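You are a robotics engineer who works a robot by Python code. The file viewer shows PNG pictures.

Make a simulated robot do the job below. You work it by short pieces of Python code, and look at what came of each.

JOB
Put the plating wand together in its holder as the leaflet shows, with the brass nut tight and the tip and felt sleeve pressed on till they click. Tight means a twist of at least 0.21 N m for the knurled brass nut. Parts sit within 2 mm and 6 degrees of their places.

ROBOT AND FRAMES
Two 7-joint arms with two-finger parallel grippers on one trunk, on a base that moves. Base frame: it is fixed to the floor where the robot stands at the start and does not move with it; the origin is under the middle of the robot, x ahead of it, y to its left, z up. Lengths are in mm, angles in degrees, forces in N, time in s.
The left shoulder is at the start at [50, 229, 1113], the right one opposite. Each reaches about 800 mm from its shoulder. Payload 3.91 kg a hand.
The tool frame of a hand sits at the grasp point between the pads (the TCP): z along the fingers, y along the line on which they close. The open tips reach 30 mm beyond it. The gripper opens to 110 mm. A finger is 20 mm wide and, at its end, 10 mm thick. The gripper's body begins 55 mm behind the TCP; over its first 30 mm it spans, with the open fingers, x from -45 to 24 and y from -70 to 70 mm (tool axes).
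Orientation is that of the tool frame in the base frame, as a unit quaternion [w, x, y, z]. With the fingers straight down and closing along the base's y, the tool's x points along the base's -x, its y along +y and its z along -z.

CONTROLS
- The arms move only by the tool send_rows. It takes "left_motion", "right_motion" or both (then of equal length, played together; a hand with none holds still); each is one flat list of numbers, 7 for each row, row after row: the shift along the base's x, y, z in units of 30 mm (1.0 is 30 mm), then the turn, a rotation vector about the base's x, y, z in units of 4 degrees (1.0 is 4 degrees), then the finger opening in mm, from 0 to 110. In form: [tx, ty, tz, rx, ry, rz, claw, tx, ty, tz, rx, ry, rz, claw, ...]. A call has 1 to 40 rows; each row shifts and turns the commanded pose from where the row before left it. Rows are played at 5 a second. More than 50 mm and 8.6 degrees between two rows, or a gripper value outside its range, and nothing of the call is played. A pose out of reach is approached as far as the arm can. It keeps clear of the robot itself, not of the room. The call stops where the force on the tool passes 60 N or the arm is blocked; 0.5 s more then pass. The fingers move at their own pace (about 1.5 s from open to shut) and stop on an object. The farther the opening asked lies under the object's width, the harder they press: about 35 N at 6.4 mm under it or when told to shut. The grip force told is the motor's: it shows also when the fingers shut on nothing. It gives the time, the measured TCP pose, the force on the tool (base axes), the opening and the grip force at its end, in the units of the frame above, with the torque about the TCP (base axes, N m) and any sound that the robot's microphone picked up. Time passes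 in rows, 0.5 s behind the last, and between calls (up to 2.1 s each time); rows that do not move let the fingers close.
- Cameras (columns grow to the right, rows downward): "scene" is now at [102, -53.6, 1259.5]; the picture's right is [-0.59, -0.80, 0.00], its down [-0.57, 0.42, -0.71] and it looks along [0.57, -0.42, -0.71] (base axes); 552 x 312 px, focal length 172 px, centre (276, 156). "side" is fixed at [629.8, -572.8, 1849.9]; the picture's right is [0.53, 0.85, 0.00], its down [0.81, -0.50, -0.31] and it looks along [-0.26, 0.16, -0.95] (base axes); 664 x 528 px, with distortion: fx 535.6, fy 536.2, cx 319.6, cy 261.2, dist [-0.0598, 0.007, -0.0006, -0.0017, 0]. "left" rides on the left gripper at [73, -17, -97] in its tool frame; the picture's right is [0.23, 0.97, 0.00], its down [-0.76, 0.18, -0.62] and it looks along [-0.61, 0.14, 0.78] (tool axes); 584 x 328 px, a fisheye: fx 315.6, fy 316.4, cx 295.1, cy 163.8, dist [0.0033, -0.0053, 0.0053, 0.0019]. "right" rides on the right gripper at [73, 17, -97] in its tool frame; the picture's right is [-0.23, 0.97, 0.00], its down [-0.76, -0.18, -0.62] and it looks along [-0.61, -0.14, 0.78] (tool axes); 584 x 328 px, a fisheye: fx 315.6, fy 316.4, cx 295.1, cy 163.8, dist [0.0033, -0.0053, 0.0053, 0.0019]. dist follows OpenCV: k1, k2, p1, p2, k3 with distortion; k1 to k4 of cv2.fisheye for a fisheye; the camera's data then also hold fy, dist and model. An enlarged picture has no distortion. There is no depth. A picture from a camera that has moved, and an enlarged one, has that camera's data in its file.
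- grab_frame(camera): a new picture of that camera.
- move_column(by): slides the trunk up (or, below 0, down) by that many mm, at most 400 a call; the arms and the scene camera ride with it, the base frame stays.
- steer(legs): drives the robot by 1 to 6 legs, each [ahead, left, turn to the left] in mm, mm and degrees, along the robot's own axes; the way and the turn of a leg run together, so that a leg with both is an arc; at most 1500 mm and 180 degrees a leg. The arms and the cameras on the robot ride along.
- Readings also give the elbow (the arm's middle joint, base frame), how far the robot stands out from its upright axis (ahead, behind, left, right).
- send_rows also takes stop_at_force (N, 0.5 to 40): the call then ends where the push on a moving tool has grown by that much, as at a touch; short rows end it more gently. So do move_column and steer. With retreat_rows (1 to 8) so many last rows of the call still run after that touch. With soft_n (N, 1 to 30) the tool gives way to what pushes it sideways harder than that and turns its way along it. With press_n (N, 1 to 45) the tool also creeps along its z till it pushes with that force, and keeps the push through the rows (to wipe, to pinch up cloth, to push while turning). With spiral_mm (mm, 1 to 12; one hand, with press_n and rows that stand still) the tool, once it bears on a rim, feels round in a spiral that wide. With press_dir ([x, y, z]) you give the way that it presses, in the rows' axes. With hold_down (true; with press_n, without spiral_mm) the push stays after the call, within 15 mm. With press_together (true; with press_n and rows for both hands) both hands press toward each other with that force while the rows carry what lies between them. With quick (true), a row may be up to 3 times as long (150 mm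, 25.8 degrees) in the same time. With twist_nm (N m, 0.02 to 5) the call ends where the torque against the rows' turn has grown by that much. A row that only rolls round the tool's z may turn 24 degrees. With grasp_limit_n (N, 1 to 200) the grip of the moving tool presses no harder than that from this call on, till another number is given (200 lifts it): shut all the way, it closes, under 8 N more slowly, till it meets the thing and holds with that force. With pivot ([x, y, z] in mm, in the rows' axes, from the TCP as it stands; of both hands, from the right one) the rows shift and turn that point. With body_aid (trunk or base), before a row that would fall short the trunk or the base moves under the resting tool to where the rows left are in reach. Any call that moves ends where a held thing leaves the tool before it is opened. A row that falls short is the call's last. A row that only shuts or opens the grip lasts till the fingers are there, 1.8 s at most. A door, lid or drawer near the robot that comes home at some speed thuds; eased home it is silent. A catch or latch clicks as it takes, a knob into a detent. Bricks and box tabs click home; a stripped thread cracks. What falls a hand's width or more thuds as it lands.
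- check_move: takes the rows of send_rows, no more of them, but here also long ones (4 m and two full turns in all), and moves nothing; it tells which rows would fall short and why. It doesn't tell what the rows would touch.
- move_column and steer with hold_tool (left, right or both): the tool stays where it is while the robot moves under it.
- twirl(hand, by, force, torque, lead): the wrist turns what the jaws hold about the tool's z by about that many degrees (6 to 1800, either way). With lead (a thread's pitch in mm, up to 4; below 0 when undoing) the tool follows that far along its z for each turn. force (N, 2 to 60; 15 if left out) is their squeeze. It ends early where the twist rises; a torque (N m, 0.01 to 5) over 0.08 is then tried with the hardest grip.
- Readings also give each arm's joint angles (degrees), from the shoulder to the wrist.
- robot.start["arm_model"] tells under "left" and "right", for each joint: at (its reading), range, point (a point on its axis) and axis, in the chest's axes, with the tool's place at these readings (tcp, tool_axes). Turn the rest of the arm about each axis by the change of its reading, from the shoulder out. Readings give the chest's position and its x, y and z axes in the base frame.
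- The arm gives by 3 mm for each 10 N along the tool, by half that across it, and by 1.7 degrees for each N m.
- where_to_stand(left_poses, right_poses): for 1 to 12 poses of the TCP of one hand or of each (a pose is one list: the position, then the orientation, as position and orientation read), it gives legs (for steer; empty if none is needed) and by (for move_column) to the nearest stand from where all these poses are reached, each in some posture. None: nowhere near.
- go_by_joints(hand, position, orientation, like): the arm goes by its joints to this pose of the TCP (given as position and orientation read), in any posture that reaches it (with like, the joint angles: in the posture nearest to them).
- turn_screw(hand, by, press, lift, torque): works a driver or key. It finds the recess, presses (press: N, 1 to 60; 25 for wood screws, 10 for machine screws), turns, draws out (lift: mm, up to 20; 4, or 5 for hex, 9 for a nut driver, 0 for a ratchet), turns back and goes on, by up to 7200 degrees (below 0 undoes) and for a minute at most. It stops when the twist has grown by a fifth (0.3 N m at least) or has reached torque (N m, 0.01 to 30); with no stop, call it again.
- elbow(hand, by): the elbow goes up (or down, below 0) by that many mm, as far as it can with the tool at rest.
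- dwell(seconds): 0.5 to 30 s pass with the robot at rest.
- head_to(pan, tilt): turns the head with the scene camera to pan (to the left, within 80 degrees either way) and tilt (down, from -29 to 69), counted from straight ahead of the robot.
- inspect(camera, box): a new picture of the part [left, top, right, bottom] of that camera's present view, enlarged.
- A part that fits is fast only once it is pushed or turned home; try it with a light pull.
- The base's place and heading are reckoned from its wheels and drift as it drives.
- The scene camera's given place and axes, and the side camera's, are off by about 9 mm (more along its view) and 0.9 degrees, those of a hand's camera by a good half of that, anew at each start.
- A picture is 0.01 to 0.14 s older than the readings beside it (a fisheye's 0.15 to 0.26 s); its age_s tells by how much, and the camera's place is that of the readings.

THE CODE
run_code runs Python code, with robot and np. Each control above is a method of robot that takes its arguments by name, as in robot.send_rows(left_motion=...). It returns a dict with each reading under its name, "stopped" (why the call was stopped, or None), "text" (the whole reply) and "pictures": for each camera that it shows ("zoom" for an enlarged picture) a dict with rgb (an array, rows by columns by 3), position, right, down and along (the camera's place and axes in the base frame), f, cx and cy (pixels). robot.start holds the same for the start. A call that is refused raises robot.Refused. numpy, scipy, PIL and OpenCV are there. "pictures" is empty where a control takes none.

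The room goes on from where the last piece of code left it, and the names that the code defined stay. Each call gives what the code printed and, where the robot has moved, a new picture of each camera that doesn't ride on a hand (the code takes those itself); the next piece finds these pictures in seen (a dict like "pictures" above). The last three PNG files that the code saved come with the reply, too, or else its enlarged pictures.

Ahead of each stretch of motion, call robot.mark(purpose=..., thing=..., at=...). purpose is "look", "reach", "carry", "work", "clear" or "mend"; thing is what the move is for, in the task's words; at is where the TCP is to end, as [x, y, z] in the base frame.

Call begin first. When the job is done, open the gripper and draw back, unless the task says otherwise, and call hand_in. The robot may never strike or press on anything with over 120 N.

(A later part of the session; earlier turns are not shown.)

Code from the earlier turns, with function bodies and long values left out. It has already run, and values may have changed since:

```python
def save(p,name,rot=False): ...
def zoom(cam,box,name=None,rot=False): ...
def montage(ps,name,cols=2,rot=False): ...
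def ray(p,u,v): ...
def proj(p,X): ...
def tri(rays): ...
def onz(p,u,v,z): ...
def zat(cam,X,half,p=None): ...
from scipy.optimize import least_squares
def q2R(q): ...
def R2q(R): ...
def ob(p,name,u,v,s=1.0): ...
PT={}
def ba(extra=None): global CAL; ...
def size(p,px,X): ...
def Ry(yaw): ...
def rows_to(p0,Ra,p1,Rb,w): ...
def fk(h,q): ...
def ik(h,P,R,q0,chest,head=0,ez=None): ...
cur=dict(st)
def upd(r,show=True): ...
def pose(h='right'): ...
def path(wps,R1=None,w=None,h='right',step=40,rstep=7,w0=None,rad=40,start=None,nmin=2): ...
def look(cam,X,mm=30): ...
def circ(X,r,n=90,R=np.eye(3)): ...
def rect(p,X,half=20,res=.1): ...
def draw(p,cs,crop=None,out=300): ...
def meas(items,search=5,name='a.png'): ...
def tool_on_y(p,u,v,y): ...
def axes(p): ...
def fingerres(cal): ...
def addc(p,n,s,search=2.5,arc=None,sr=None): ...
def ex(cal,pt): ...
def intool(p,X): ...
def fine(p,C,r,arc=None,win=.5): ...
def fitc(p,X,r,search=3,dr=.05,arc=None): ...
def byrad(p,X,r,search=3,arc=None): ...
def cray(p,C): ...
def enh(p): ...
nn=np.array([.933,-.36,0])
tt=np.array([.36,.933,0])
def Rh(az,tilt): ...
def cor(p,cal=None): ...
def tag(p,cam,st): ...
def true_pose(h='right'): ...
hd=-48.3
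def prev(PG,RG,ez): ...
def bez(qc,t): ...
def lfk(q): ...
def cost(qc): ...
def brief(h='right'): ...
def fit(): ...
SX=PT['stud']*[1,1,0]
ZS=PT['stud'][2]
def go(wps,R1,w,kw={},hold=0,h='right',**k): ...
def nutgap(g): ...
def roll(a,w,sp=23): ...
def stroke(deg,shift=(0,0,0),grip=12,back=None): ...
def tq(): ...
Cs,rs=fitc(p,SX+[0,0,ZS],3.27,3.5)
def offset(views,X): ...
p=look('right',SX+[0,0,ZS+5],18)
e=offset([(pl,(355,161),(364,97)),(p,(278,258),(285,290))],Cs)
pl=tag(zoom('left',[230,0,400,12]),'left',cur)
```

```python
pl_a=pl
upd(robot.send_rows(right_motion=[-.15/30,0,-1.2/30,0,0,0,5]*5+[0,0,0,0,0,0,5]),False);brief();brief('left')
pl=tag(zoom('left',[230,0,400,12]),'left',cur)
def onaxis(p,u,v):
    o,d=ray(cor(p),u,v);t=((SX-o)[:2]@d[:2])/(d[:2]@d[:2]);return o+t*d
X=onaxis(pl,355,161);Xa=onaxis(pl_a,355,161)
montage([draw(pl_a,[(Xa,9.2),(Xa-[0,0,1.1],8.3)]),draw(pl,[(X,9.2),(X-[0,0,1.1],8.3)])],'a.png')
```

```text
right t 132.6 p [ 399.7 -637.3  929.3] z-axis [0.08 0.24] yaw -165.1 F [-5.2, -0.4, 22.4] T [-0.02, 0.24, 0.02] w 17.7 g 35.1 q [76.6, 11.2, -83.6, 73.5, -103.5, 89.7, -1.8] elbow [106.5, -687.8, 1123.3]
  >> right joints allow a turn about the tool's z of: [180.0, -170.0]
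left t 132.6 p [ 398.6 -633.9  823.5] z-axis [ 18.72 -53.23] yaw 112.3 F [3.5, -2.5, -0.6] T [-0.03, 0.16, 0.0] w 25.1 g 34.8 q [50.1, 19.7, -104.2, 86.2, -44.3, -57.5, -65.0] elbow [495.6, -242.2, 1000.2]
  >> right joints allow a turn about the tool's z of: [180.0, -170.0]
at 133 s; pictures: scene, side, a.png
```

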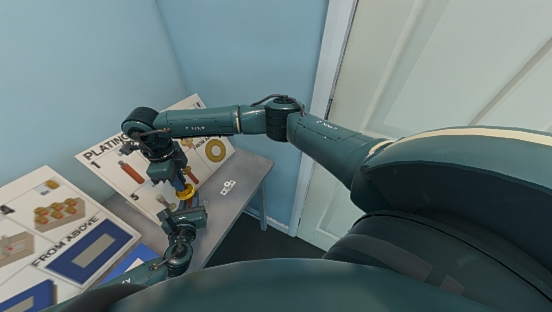

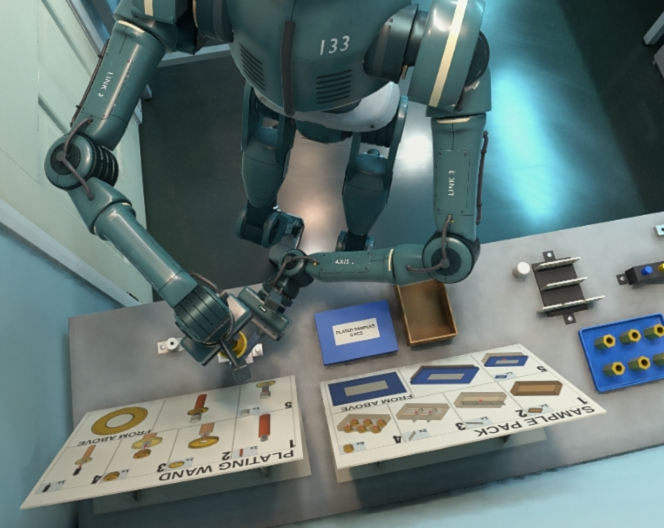

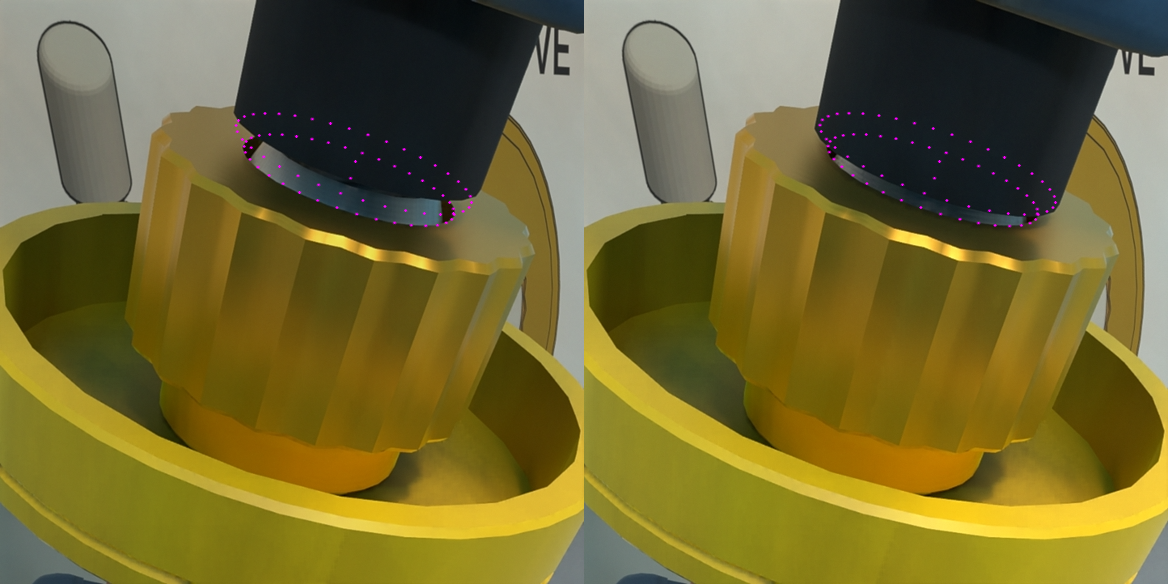

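```python
robot.mark(purpose='work',thing='black tip: light pull to check',at=[399,-637,931])
upd(robot.send_rows(right_motion=[0,0,2.3/30,0,0,0,5]*3),False);brief()
for k in range(3):
    fz=cur['right_force'][2]
    if fz<-2.2: break
    upd(robot.send_rows(right_motion=[0,0,float(np.clip((fz+3)*.35,.8,3))/60,0,0,0,5]*2),False);brief()
brief('left')
pl=tag(zoom('left',[230,0,400,12]),'left',cur);X=onaxis(pl,355,161)
montage([draw(pl,[(X,9.2),(X-[0,0,1.1],8.3)])],'a.png',1)
```

```text
right t 133.5 p [ 399.3 -637.4  929.3] z-axis [0.2  0.26] yaw -165.1 F [-2.9, -0.2, 8.7] T [-0.06, 0.14, 0.0] w 17.7 g 35.5 q [76.6, 11.5, -83.6, 74.0, -103.5, 89.7, -1.5] elbow [100.1, -688.7, 1124.2]
  >> right joints allow a turn about the tool's z of: [180.0, -170.0]
right t 134.2 p [ 399.5 -637.4  929.3] z-axis [0.08 0.24] yaw -165.2 F [-1.2, -0.1, 3.3] T [-0.04, 0.01, -0.03] w 17.7 g 34.9 q [76.7, 11.4, -83.6, 73.9, -103.4, 89.8, -1.5] elbow [100.1, -688.7, 1124.2]
  >> right joints allow a turn about the tool's z of: [180.0, -170.0]
right t 135.0 p [ 399.4 -636.5  929.7] z-axis [0.18 0.37] yaw -165.2 F [0.3, 0.1, 0.4] T [-0.03, -0.01, 0.02] w 17.7 g 34.6 q [76.6, 11.7, -83.6, 74.2, -103.4, 89.7, -1.4] elbow [103.4, -687.5, 1125.2]
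  >> right joints allow a turn about the tool's z of: [180.0, -170.0]
right t 135.5 p [ 399.5 -636.6  929.7] z-axis [0.08 0.24] yaw -165.2 F [0.2, 0.1, -1.8] T [-0.01, -0.05, 0.01] w 17.7 g 35.9 q [76.6, 11.6, -83.6, 74.1, -103.4, 89.8, -1.4] elbow [103.4, -687.5, 1125.2]
  >> right joints allow a turn about the tool's z of: [180.0, -170.0]
left t 135.5 p [ 398.4 -633.1  823.9] z-axis [ 18.79 -53.18] yaw 111.2 F [0.0, 0.9, 0.0] T [-0.03, 0.01, 0.04] w 25.1 g 34.4 q [50.2, 19.8, -104.2, 86.6, -44.2, -57.7, -65.5] elbow [495.6, -242.2, 1000.2]
  >> right joints allow a turn about the tool's z of: [180.0, -170.0]
at 136 s; pictures: scene, side, a.png
```

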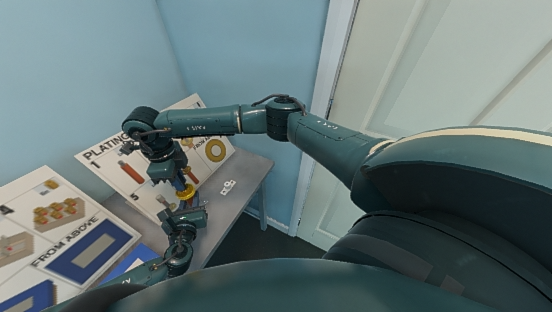

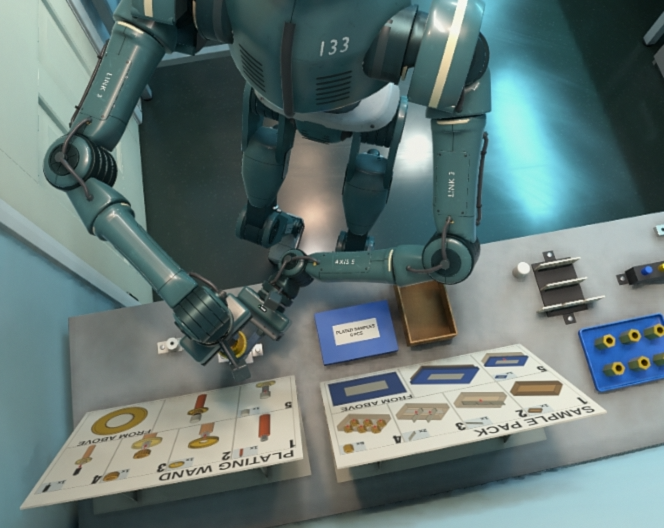

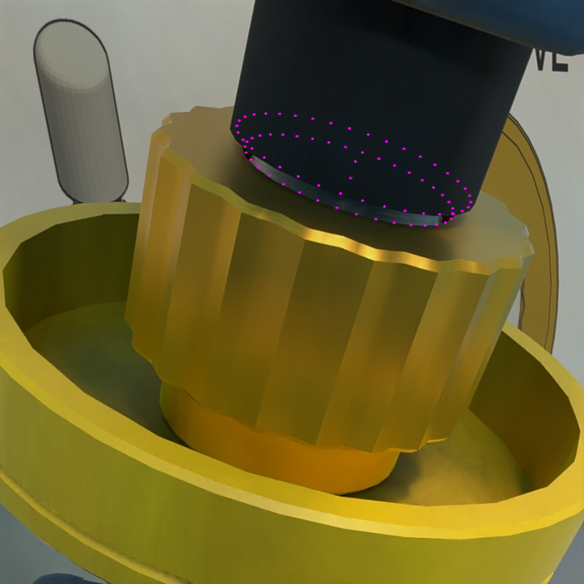

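```python
ch=np.array(cur['chest position']);VX=PT['sleeve']*[1,1,0]
qa=np.array(cur['left_joint angles']);Pa,Ra=lfk(qa)
q0,e,el=ik('left',Pa-75*Ra[:,2],Ra,qa,ch,hd,ez=-190)
q1,e,el=ik('left',VX+[0,0,850],Ry(69),np.array([30,65,-20,110,-110,90,-70.]),ch,hd,ez=-130);print(q0,q1,e,el)
def cost(qc):
    r=[];Ps=[]
    for t in np.linspace(0,1,13):
        P,R=lfk(bez(qc,t));Ps.append(P)
        G_=P+np.array([[0,40,30],[0,-40,30],[-45,70,-55],[-45,-70,-55],[95,-17,-97]])@R.T
        r+=[3*max(0,(860 if .25<t<.8 else 780)-G_[:,2].min()),3*max(0,70-np.min(668+(np.minimum(G_[:,2],1025)-750)*.55-G_@nn)),3*max(0,55-np.linalg.norm((G_-SX)[:,:2],axis=1).min())]
    return np.r_[r,(qc-(q0+q1)/2)*.5,np.diff(Ps,axis=0).ravel()*1.5]
qc=least_squares(cost,(q0+q1)/2).x;print(qc)
t=np.linspace(0,1,21);u=.5*t+.5*(3*t*t-2*t**3);PR=[lfk(bez(qc,x)) for x in u]
for P,R in PR[::2]: print(P,R[:,2])
LR=[0,0,0,0,0,0,48]*3+[float(x) for s in(10,20,23,22) for x in list(-s*Ra[:,2]/30)+[0,0,0,48]]+[float(x) for a,b in zip(PR[:-1],PR[1:]) for x in rows_to(a[0],a[1],b[0],b[1],48)]+[0,0,0,0,0,0,48]
print(np.abs(np.reshape(LR,(-1,7))).max(0))
RR=path([SX+[0,0,1000],[250,-792,1000]],Ry(-200),42,start=true_pose(),rad=28,step=36)
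RR+=[0,0,0,0,0,0,42]*((len(LR)-len(RR))//7)
print(robot.check_move(left_motion=LR+[0,0,-1,0,0,0,48]*2,right_motion=RR+[0,0,0,0,0,0,42]*2)['text'])
print(ik('right',[250,-792,1000],Ry(-200),np.array(cur['right_joint angles']),ch,hd,ez=-40))
```

```text
[  49.44   27.21 -109.68  102.42  -46.23  -67.91  -68.22] [ 123.83  135.85 -133.45  120.67 -119.47   87.39  -68.03] 0.00011114672543791731 [ 334.24  145.37 1063.55]
[  75.51  101.34 -122.38  146.07  -60.45   29.96  -54.45]
[ 373.59 -563.04  836.83] [ 0.33 -0.93 -0.17]
[ 391.06 -539.28  838.6 ] [ 0.18 -0.95 -0.23]
[ 409.92 -498.94  847.21] [ 0.01 -0.95 -0.32]
[ 426.92 -443.59  862.64] [-0.15 -0.89 -0.43]
[ 442.6  -378.89  879.27] [-0.26 -0.79 -0.55]
[ 461.03 -311.11  889.75] [-0.29 -0.67 -0.68]
[ 485.64 -244.4   890.82] [-0.24 -0.53 -0.81]
[ 514.3  -180.95  884.42] [-0.14 -0.39 -0.91]
[ 539.95 -123.65  873.77] [-0.06 -0.23 -0.97]
[556.92 -77.25 861.36] [-0.01 -0.1  -0.99]
[564.96 -45.81 850.  ] [-0. -0. -1.]
[ 0.48  1.13  0.29  1.23  0.85  1.3  48.  ]
every row is in reach
(array([ 79.42,  41.14, -74.66,  85.5 , -98.65,  97.62,  14.41]), np.float64(4.8340288931926115e-05), array([ -44.39, -743.23, 1153.21]))
at 136 s; pictures: scene, side
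```

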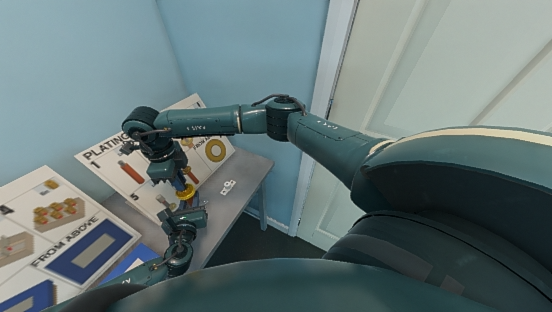

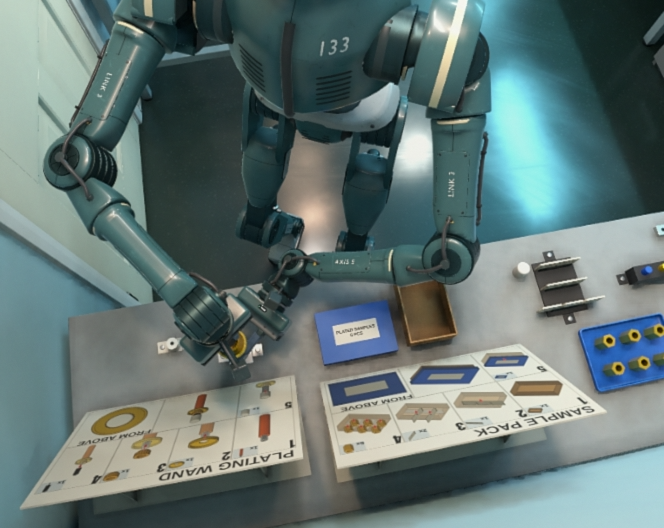

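```python
robot.mark(purpose='clear',thing='black tip',at=[275,-795,1000])
upd(robot.send_rows(right_motion=[0,0,0,0,0,0,42]),False);brief()
RR=path([SX+[0,0,1002],[275,-795,1000]],Ry(-200),42,start=true_pose(),rad=28,step=36)
RR+=[0,0,0,0,0,0,42]*((len(LR)-len(RR))//7)
robot.mark(purpose='reach',thing='felt sleeve',at=[565,-46,788])
upd(robot.send_rows(left_motion=LR,right_motion=RR),False);brief();brief('left')
upd(robot.dwell(seconds=.5),False)
print(true_pose('left'),cur['chest position'])
pl=look('left',PT['sleeve']-[0,0,10],40);V=PT['sleeve']
montage([draw(pl,[(V,10),(V-[0,0,4],13.25),(V-[0,0,35],13.25)]),look('side',SX+[0,0,900],40),look('scene',SX+[0,0,880],60),robot.grab_frame(camera='left')['pictures']['left']],'a.png')
```

```text
right t 136.3 p [ 399.2 -634.8  931.6] z-axis [0.18 0.37] yaw -165.1 F [-0.4, -0.1, -0.5] T [-0.01, 0.01, -0.01] w 41.7 g 0.0 q [76.7, 11.6, -83.5, 74.3, -103.3, 89.9, -1.3] elbow [104.9, -690.6, 1126.9]
  >> right joints allow a turn about the tool's z of: [180.0, -170.0]
right t 142.2 p [ 275.3 -795.3  999.5] z-axis [-0.17  0.38] yaw 160.2 F [-0.8, 0.8, -0.1] T [0.0, 0.03, 0.01] w 41.7 g 0.0 q [81.1, 36.3, -76.7, 78.9, -98.3, 96.6, 12.9] elbow [-17.6, -741.1, 1160.6]
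  >> left joints allow a turn about the tool's z of: [120.0, -230.0]
  >> right joints allow a turn about the tool's z of: [160.0, -180.0]
left t 142.2 p [563.8 -45.9 849.6] z-axis [ 0.13 -0.19] yaw 69.0 F [-0.9, -0.8, 0.1] T [-0.01, 0.0, 0.06] w 48.3 g 0.1 q [71.5, 114.9, -111.8, 120.5, -104.4, 52.9, -53.9] elbow [421.2, 143.6, 1223.4]
  >> left joints allow a turn about the tool's z of: [120.0, -230.0]
  >> right joints allow a turn about the tool's z of: [160.0, -180.0]
(array([563.77, -45.16, 849.8 ]), array([[-0.36, -0.93,  0.  ],
       [-0.93,  0.36, -0.  ],
       [ 0.  , -0.  , -1.  ]])) [73.1, -245.2, 1195.0]
at 143 s; pictures: scene, side, a.png
```

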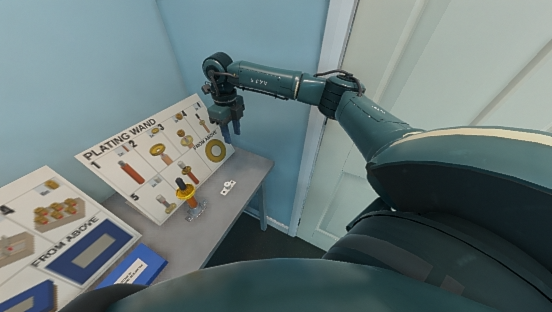

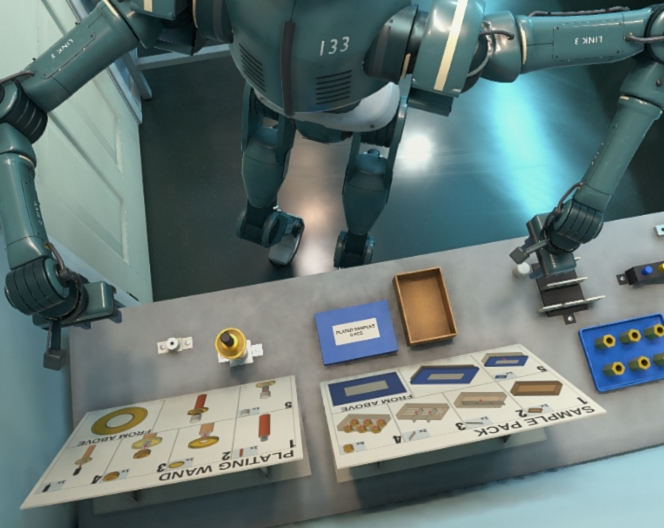

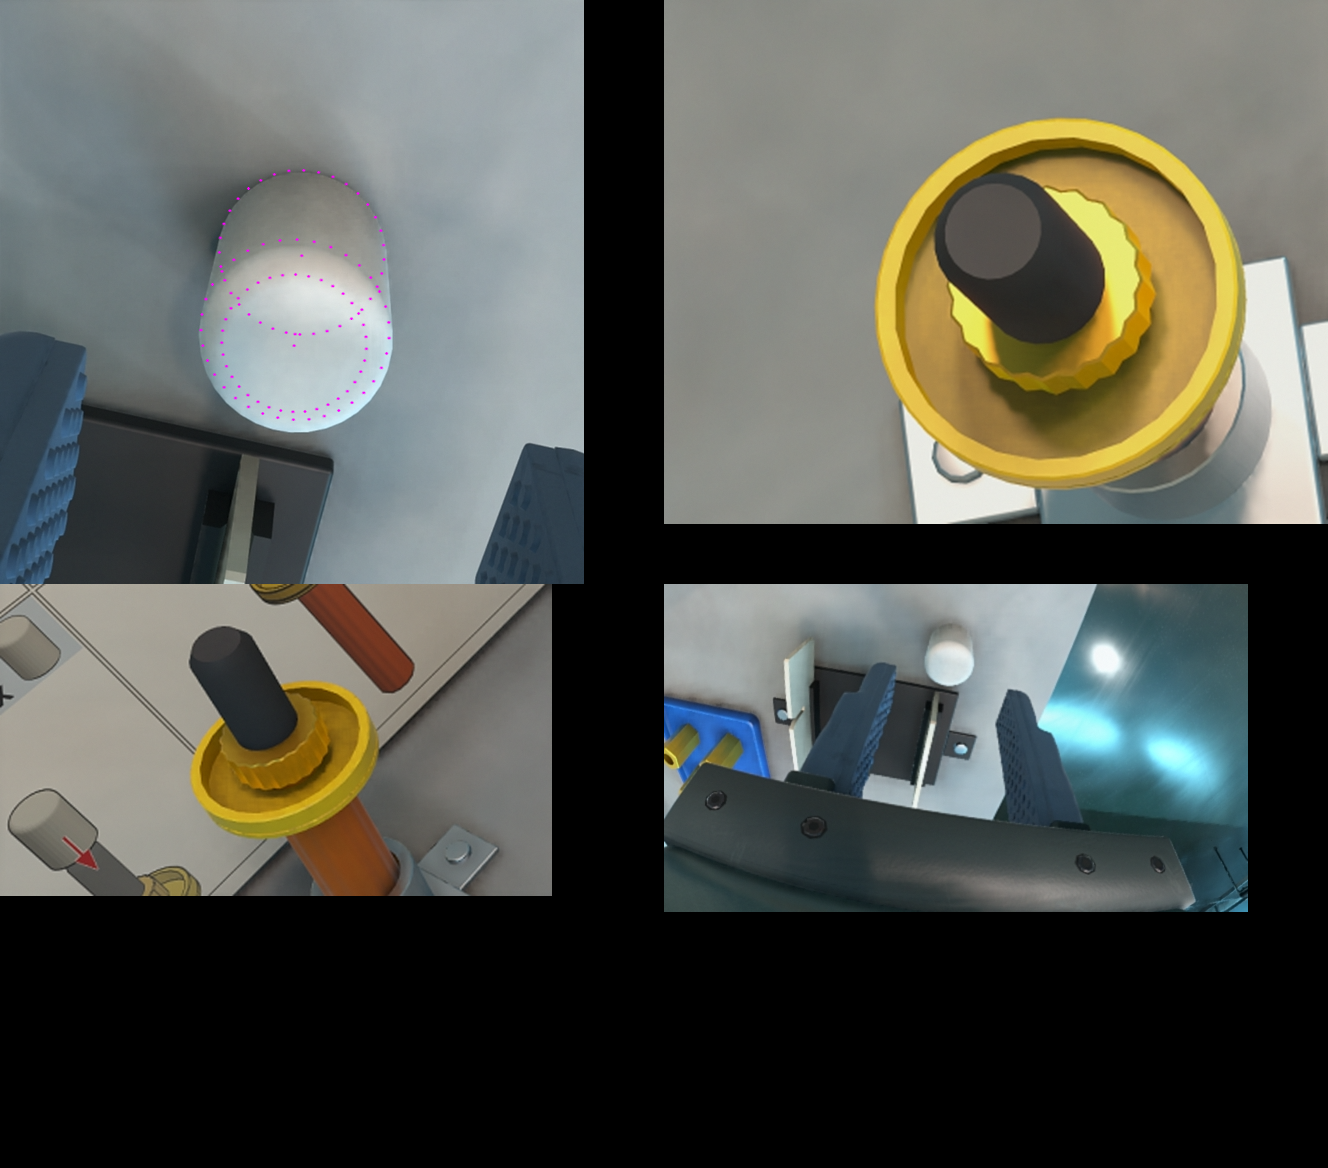

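```python
TT=SX+[0,0,ZS+45]
pa=look('side',TT,20);Ca,ra=fitc(pa,TT,6.95,3,dr=.015,arc=np.arange(-70,100,3));pb=look('scene',TT,20);Cb,rb=fitc(pb,TT,6.95,3,dr=.015)
print(Ca,ra,Cb,rb,tri([cray(pa,Ca),cray(pb,Cb)]))
Cv,rv=fitc(pl,VX+[0,0,750],13.2,2,arc=np.arange(185,335,3));print(Cv,rv)
VX=Cv*[1,1,0]
r=go([VX+[0,0,825],VX+[0,0,789]],Ry(69),40,h='left',step=16,hold=2)
pl=look('left',PT['sleeve']-[0,0,15],35);Cv,rv=fitc(pl,VX+[0,0,750],13.2,2.5,dr=.02,arc=np.arange(185,335,3));print(Cv,rv,intool(pl,Cv))
montage([draw(pl,[(Cv,rv),(Cv+[0,0,33],rv),(Cv+[0,0,36],rv-3)]),draw(pa,[(Ca,ra)],15),draw(pb,[(Cb,rb)],15)],'a.png',3)
```

```text
[ 403.89 -635.27  933.94] 6.6678377590658116 [ 398.69 -635.78  933.94] 6.962680911609812 (array([ 402.1 , -636.85,  930.17]), [1.6, 1.6])
[564.73 -44.25 750.  ] 14.249474688051286
left t 144.4 p [566.4 -44.2 788.1] z-axis [ 0.13 -0.19] yaw 69.1 F [0.7, 0.7, 0.2] T [0.02, 0.02, 0.04] w 39.9 g 0.0 q [69.1, 105.3, -120.9, 112.7, -108.8, 41.1, -48.3] elbow [462.3, 115.7, 1207.5]
  >> left joints allow a turn about the tool's z of: [120.0, -250.0]
  cam-pose [566.9  -44.34 787.13] [ 0.07 -0.14]
[565.69 -45.66 750.  ] 13.441137861381335 [ 1.59  0.73 37.13]
at 144 s; pictures: scene, side, a.png
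```

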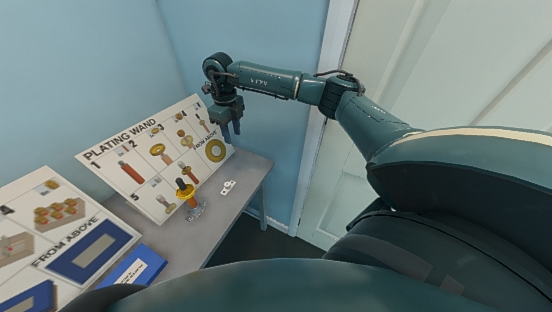

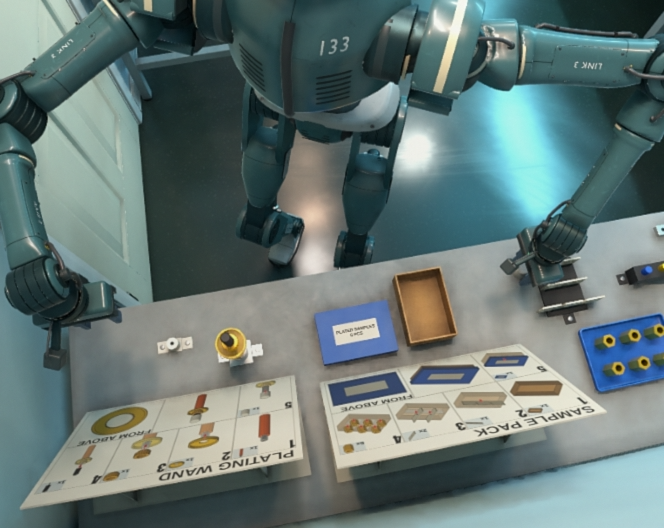

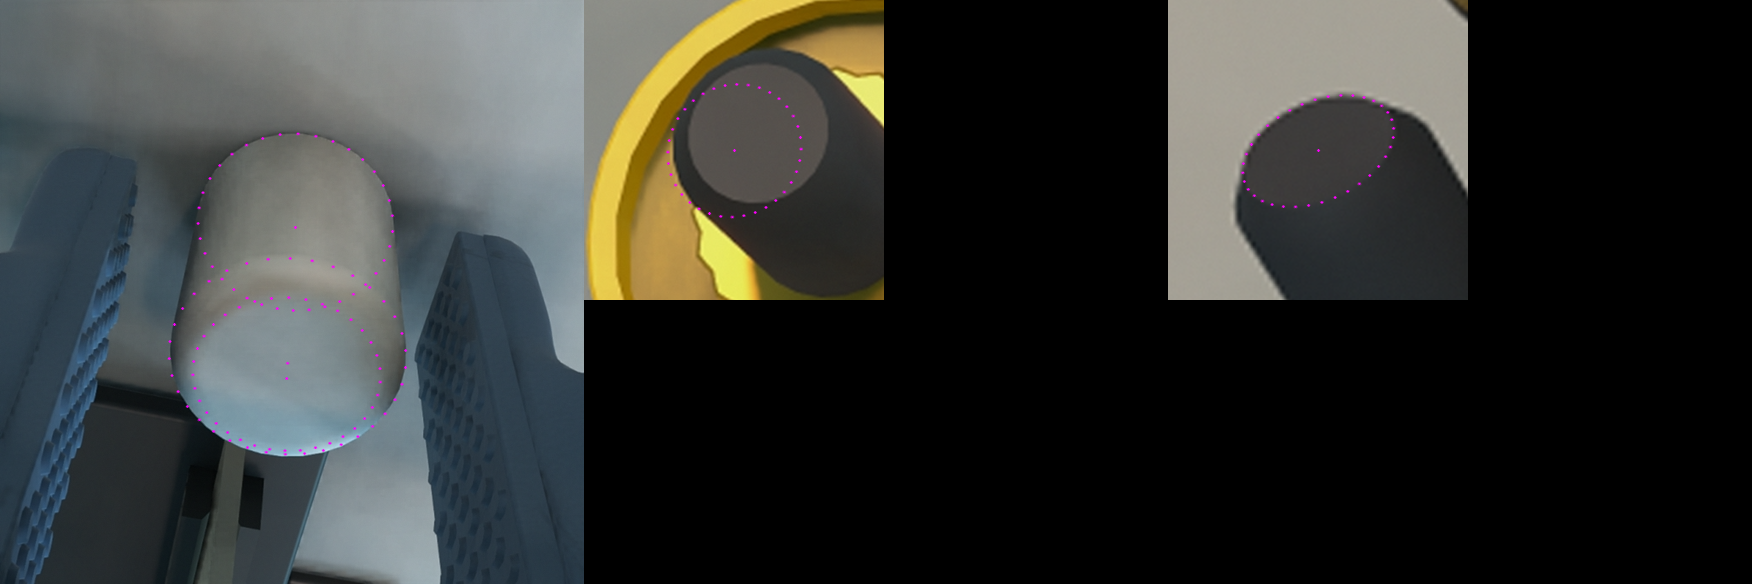

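```python
d=(pl['Rm']@[1.6,.7,0])/30
upd(robot.send_rows(left_motion=[float(d[0]),float(d[1]),0,0,0,0,35]+[0,0,0,0,0,0,35]+[0,0,0,0,0,0,12]*2,grasp_limit_n=30),False);brief('left')
assert 22<cur['left_gripper_width']<29
A=SX+tt*30+[0,0,986]
wp=[VX+[0,0,900],A+tt*170+[0,0,0],A]
rows=path(wp,Ry(69),12,start=true_pose('left'),rad=70,step=48)
c=robot.check_move(left_motion=rows+list(-tt)+[0,0,0,12]+[0,0,-2,0,0,0,12])['text'];print(c)
assert 'every row' in c
robot.mark(purpose='carry',thing='felt sleeve onto the tip',at=[400,-636,975])
r=go(wp,Ry(69),12,h='left',rad=70,step=48,hold=2)
tp,tR=true_pose('left')
pl=look('left',(TT+tp+tR@[0,0,25])/2,45);Ct,rt=fitc(pl,TT,6.95,4,dr=.015);print(Ct,rt,intool(pl,Ct))
Cv,rv=fitc(pl,tp+tR@[0,0,37.1],13.3,2,dr=.015,arc=np.arange(195,325,3));print(intool(pl,Cv),rv)
print(tri([cray(pl,Ct),cray(pb,Cb)]))
montage([draw(pl,[(Ct,rt),(Cv,rv),(Cv+[0,0,33],rv)]),look('scene',TT+[0,10,15],35)],'a.png')
```

```text
left t 145.7 p [566.  -46.3 790.2] z-axis [ 0.13 -0.19] yaw 69.0 F [-0.4, -0.2, -0.9] T [0.01, -0.01, 0.02] w 25.8 g 27.0 q [69.0, 105.4, -120.7, 113.2, -109.2, 41.4, -47.9] elbow [460.8, 116.1, 1208.9]
  >> left joints allow a turn about the tool's z of: [120.0, -250.0]
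every row is in reach
left t 150.4 p [ 411.  -609.9  983.9] z-axis [-0.32  0.06] yaw 69.0 F [0.1, -0.4, 0.3] T [0.0, 0.0, 0.01] w 25.7 g 27.1 q [85.9, 12.7, -87.9, 78.7, -93.8, 90.3, 3.2] elbow [517.4, -326.3, 1174.0]
  >> left joints allow a turn about the tool's z of: [170.0, -170.0]
  cam-pose [ 411.4  -608.33  982.3 ] [-0.33  0.05]
[ 399.74 -636.39  933.94] 7.266084218537716 [30.32  0.53 48.41]
[ 0.65 -0.37 37.1 ] 13.322982584357357
(array([ 399.57, -636.29,  933.04]), [0.2, 0.2])
at 150 s; pictures: scene, side, a.png
```

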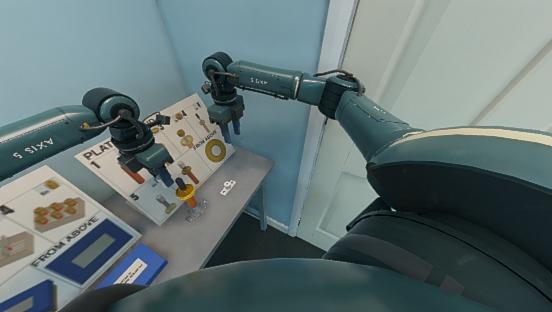

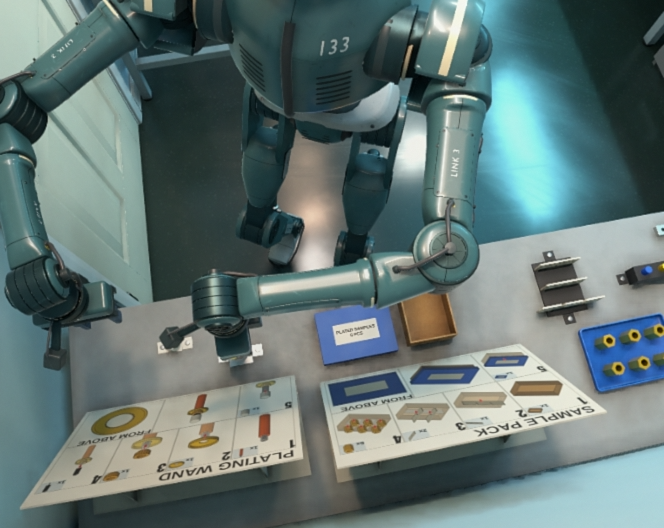

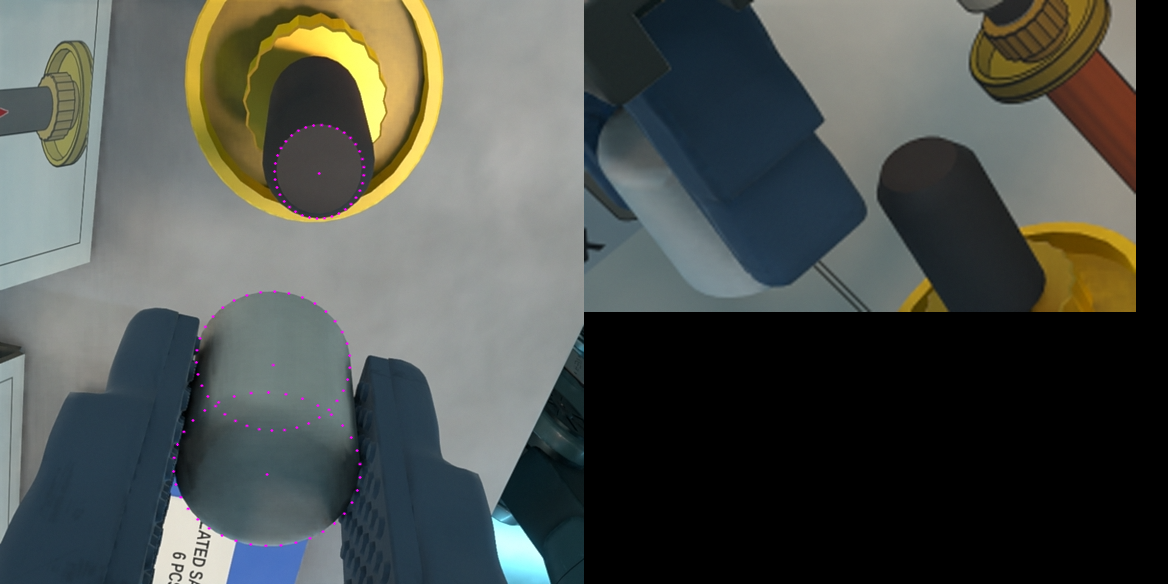

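```python
p2=look('left',TT,16);Ct,rt=fitc(p2,Ct,7.0,1,dr=.04);print(Ct,rt,intool(p2,Ct))
p3=look('left',SX+[0,0,875],36);print(byrad(p3,SX+[0,0,875],28.02,3,arc=np.arange(130,370,3)))
off=Ry(69)@[.65,-.37,0]
G=np.array([399.7,-636.3,0])-off
r=go([G+[0,0,981],G+[0,0,975]],Ry(69),12,h='left',rad=5,step=12,hold=2)
tp,tR=true_pose('left')
pl=look('left',TT-[0,0,10],36)
Cv,rv=fitc(pl,tp+tR@[0,0,37.1],13.3,1.5,dr=.015,arc=np.arange(195,325,3));print(Cv,intool(pl,Cv),rv)
Cb2,rb2=fitc(pl,SX+[0,0,889],9.3,2.5,dr=.03,arc=np.arange(185,340,3));print(Cb2,rb2)
ps=look('scene',TT,25)
montage([draw(p2,[(Ct,rt)]),draw(pl,[(Cv,rv),(Cb2,rb2)]),draw(ps,[(Cv,rv),(Ct-[0,0,4],9.3),(Cb2,9.3)])],'a.png',3)
```

```text
[ 399.73 -636.35  933.94] 7.278541718996479 [30.28  0.55 48.41]
[ 401.68 -634.54  862.38]
left t 151.9 p [ 398.9 -634.7  976.7] z-axis [0.19 0.13] yaw 69.0 F [0.2, -0.1, -0.6] T [-0.01, -0.01, 0.0] w 25.7 g 27.2 q [85.6, 6.7, -88.5, 71.1, -94.5, 89.7, 1.6] elbow [492.1, -352.5, 1169.2]
  >> left joints allow a turn about the tool's z of: [170.0, -170.0]
  cam-pose [ 398.13 -635.29  976.47] [0.23 0.17]
[ 398.31 -635.95  939.37] [ 0.71 -0.3  37.1 ] 13.292668569773044
[ 398.51 -636.72  889.  ] 9.446428195907997
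at 152 s; pictures: scene, side, a.png
```

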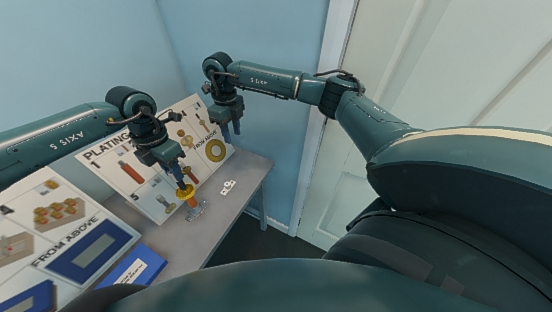

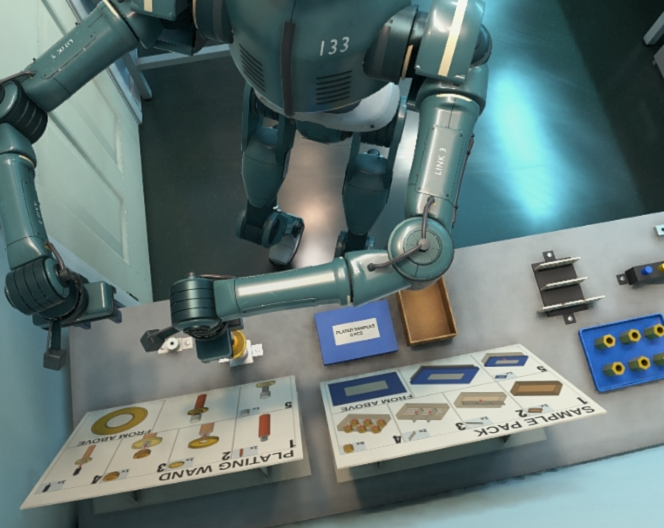

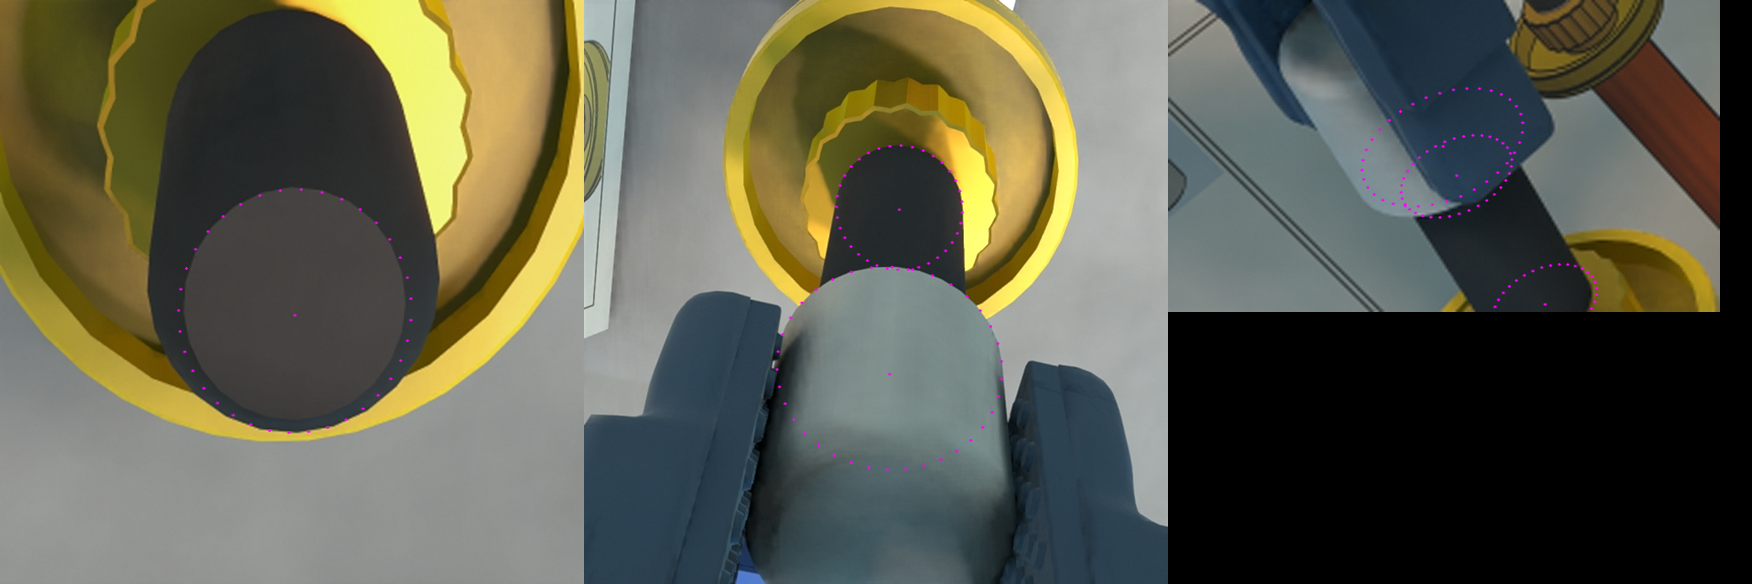

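```python
upd(robot.send_rows(left_motion=[0,-.8/30,-1/30,0,0,0,12]+[0,0,-2/30,0,0,0,12]*4+[0,0,-3/30,0,0,0,12]*9,stop_at_force=6),False);brief('left')
tp,tR=true_pose('left');print(tp)
montage([look('left',TT-[0,0,20],36),look('scene',TT-[0,0,20],35),look('right',TT-[0,0,20],50)],'a.png',3)
```

```text
left t 155.0 p [ 398.8 -636.8  942. ] z-axis [0.09 0.06] yaw 69.0 F [-0.1, -0.8, 0.8] T [-0.06, 0.02, 0.03] w 25.7 g 26.9 q [82.5, 6.3, -90.4, 69.7, -96.6, 86.4, 0.9] elbow [493.3, -351.2, 1154.1]
  >> left joints allow a turn about the tool's z of: [170.0, -170.0]
[ 399.67 -635.5   940.37]
at 155 s; pictures: scene, side, a.png
```

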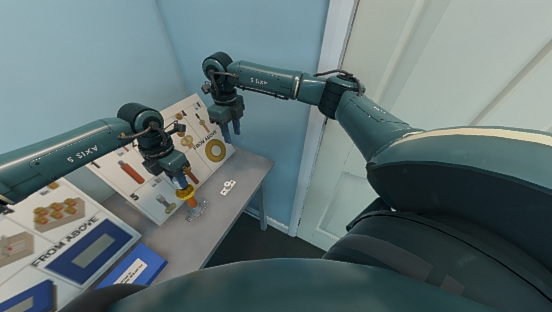

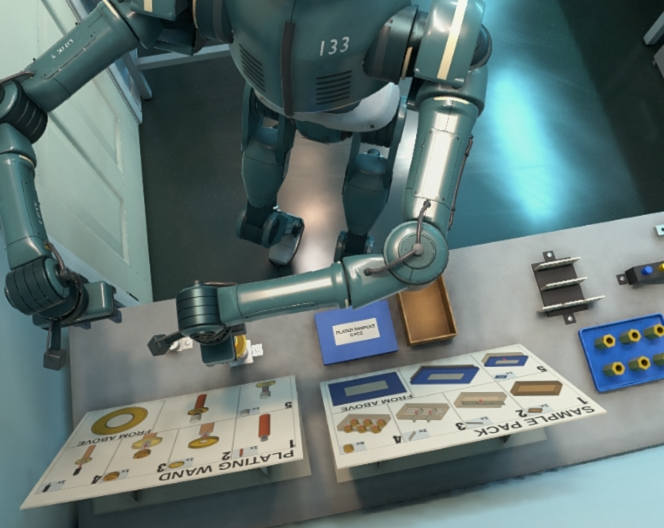

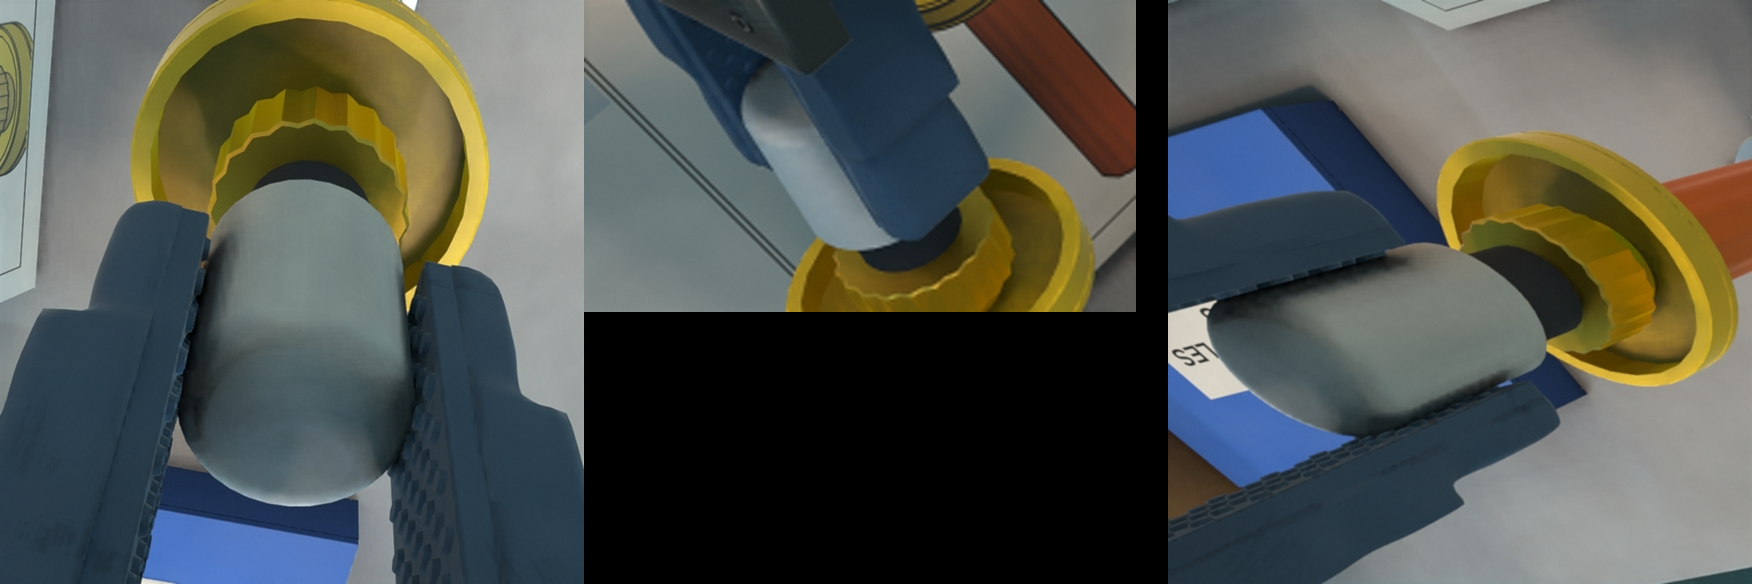

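```python
pr0=look('right',TT-[0,0,20],50)
robot.mark(purpose='work',thing='felt sleeve: press till it clicks',at=[399,-636,938])
upd(robot.send_rows(left_motion=[0,0,-1.3/30,0,0,0,12]*9+[0,0,0,0,0,0,12],stop_at_force=28),False);brief('left')
tp,tR=true_pose('left');print(tp)
pr1=look('right',TT-[0,0,20],50)
montage([look('left',TT-[0,0,20],36),pr0,pr1],'a.png',3)
```

```text
left t 157.3 p [ 397.7 -636.4  941.5] z-axis [ 0.19 -0.28] yaw 69.0 F [-0.8, 1.4, 22.9] T [0.1, -0.05, 0.04] w 25.7 g 26.6 q [82.3, 6.0, -90.4, 69.1, -96.9, 86.0, 0.7] elbow [492.3, -353.5, 1153.2]
  >> left joints allow a turn about the tool's z of: [170.0, -170.0]
  >> heard: snap
[ 398.3  -637.35  940.13]
at 157 s; pictures: scene, side, a.png
```

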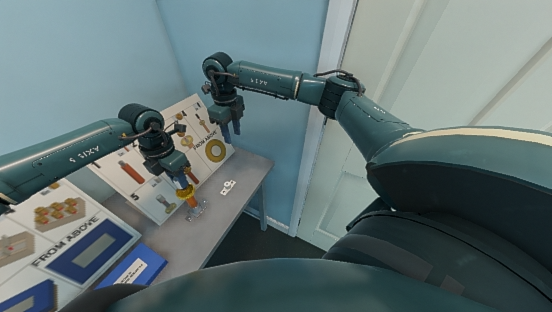

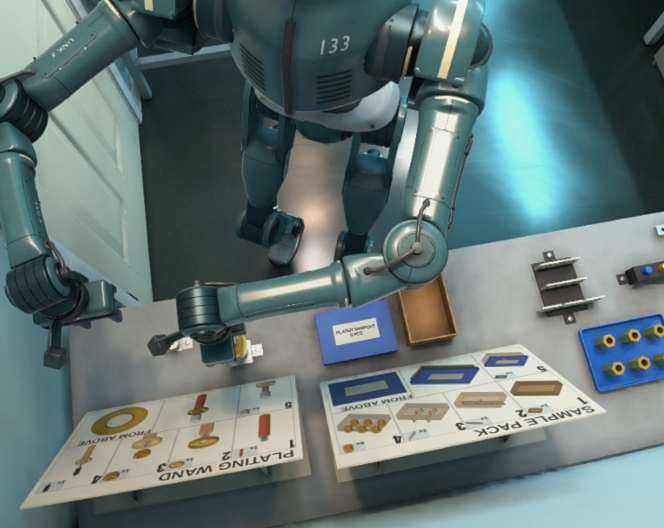

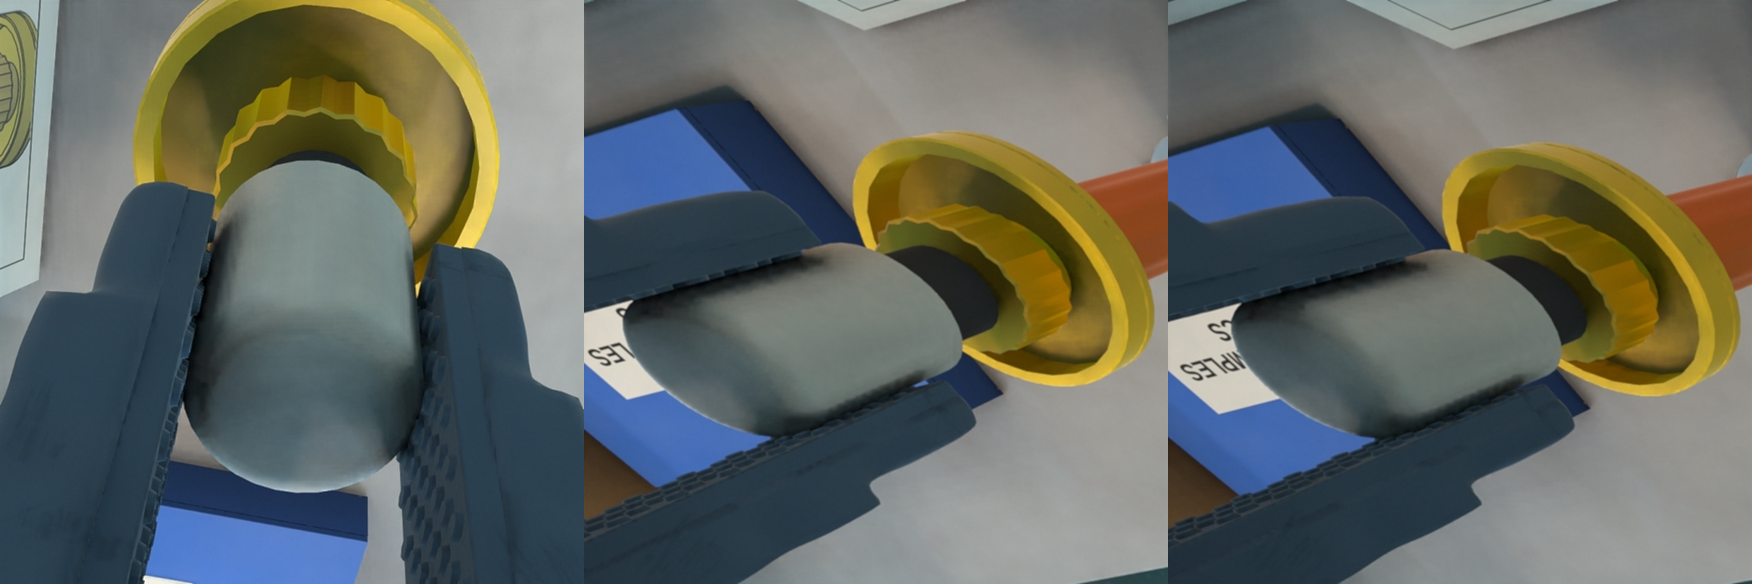

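```python
robot.mark(purpose='work',thing='felt sleeve: light pull to check',at=[399,-636,942])
hs0=look('scene',SX+[0,0,870],45)
upd(robot.send_rows(left_motion=[0,0,2.7/30,0,0,0,12]*5+[0,0,0,0,0,0,12]),False);brief('left')
pr2=look('right',TT-[0,0,20],50);hs1=look('scene',SX+[0,0,870],45)
montage([pr1,pr2,hs0,hs1],'a.png',2)
```

```text
left t 158.5 p [ 399.1 -636.9  942.1] z-axis [-0.09 -0.06] yaw 69.1 F [-0.3, -0.7, -3.3] T [-0.16, 0.08, 0.02] w 25.7 g 26.9 q [82.5, 6.6, -90.3, 70.0, -96.6, 86.2, 0.9] elbow [492.4, -354.6, 1152.5]
  >> left joints allow a turn about the tool's z of: [170.0, -170.0]
at 159 s; pictures: scene, side, a.png
```

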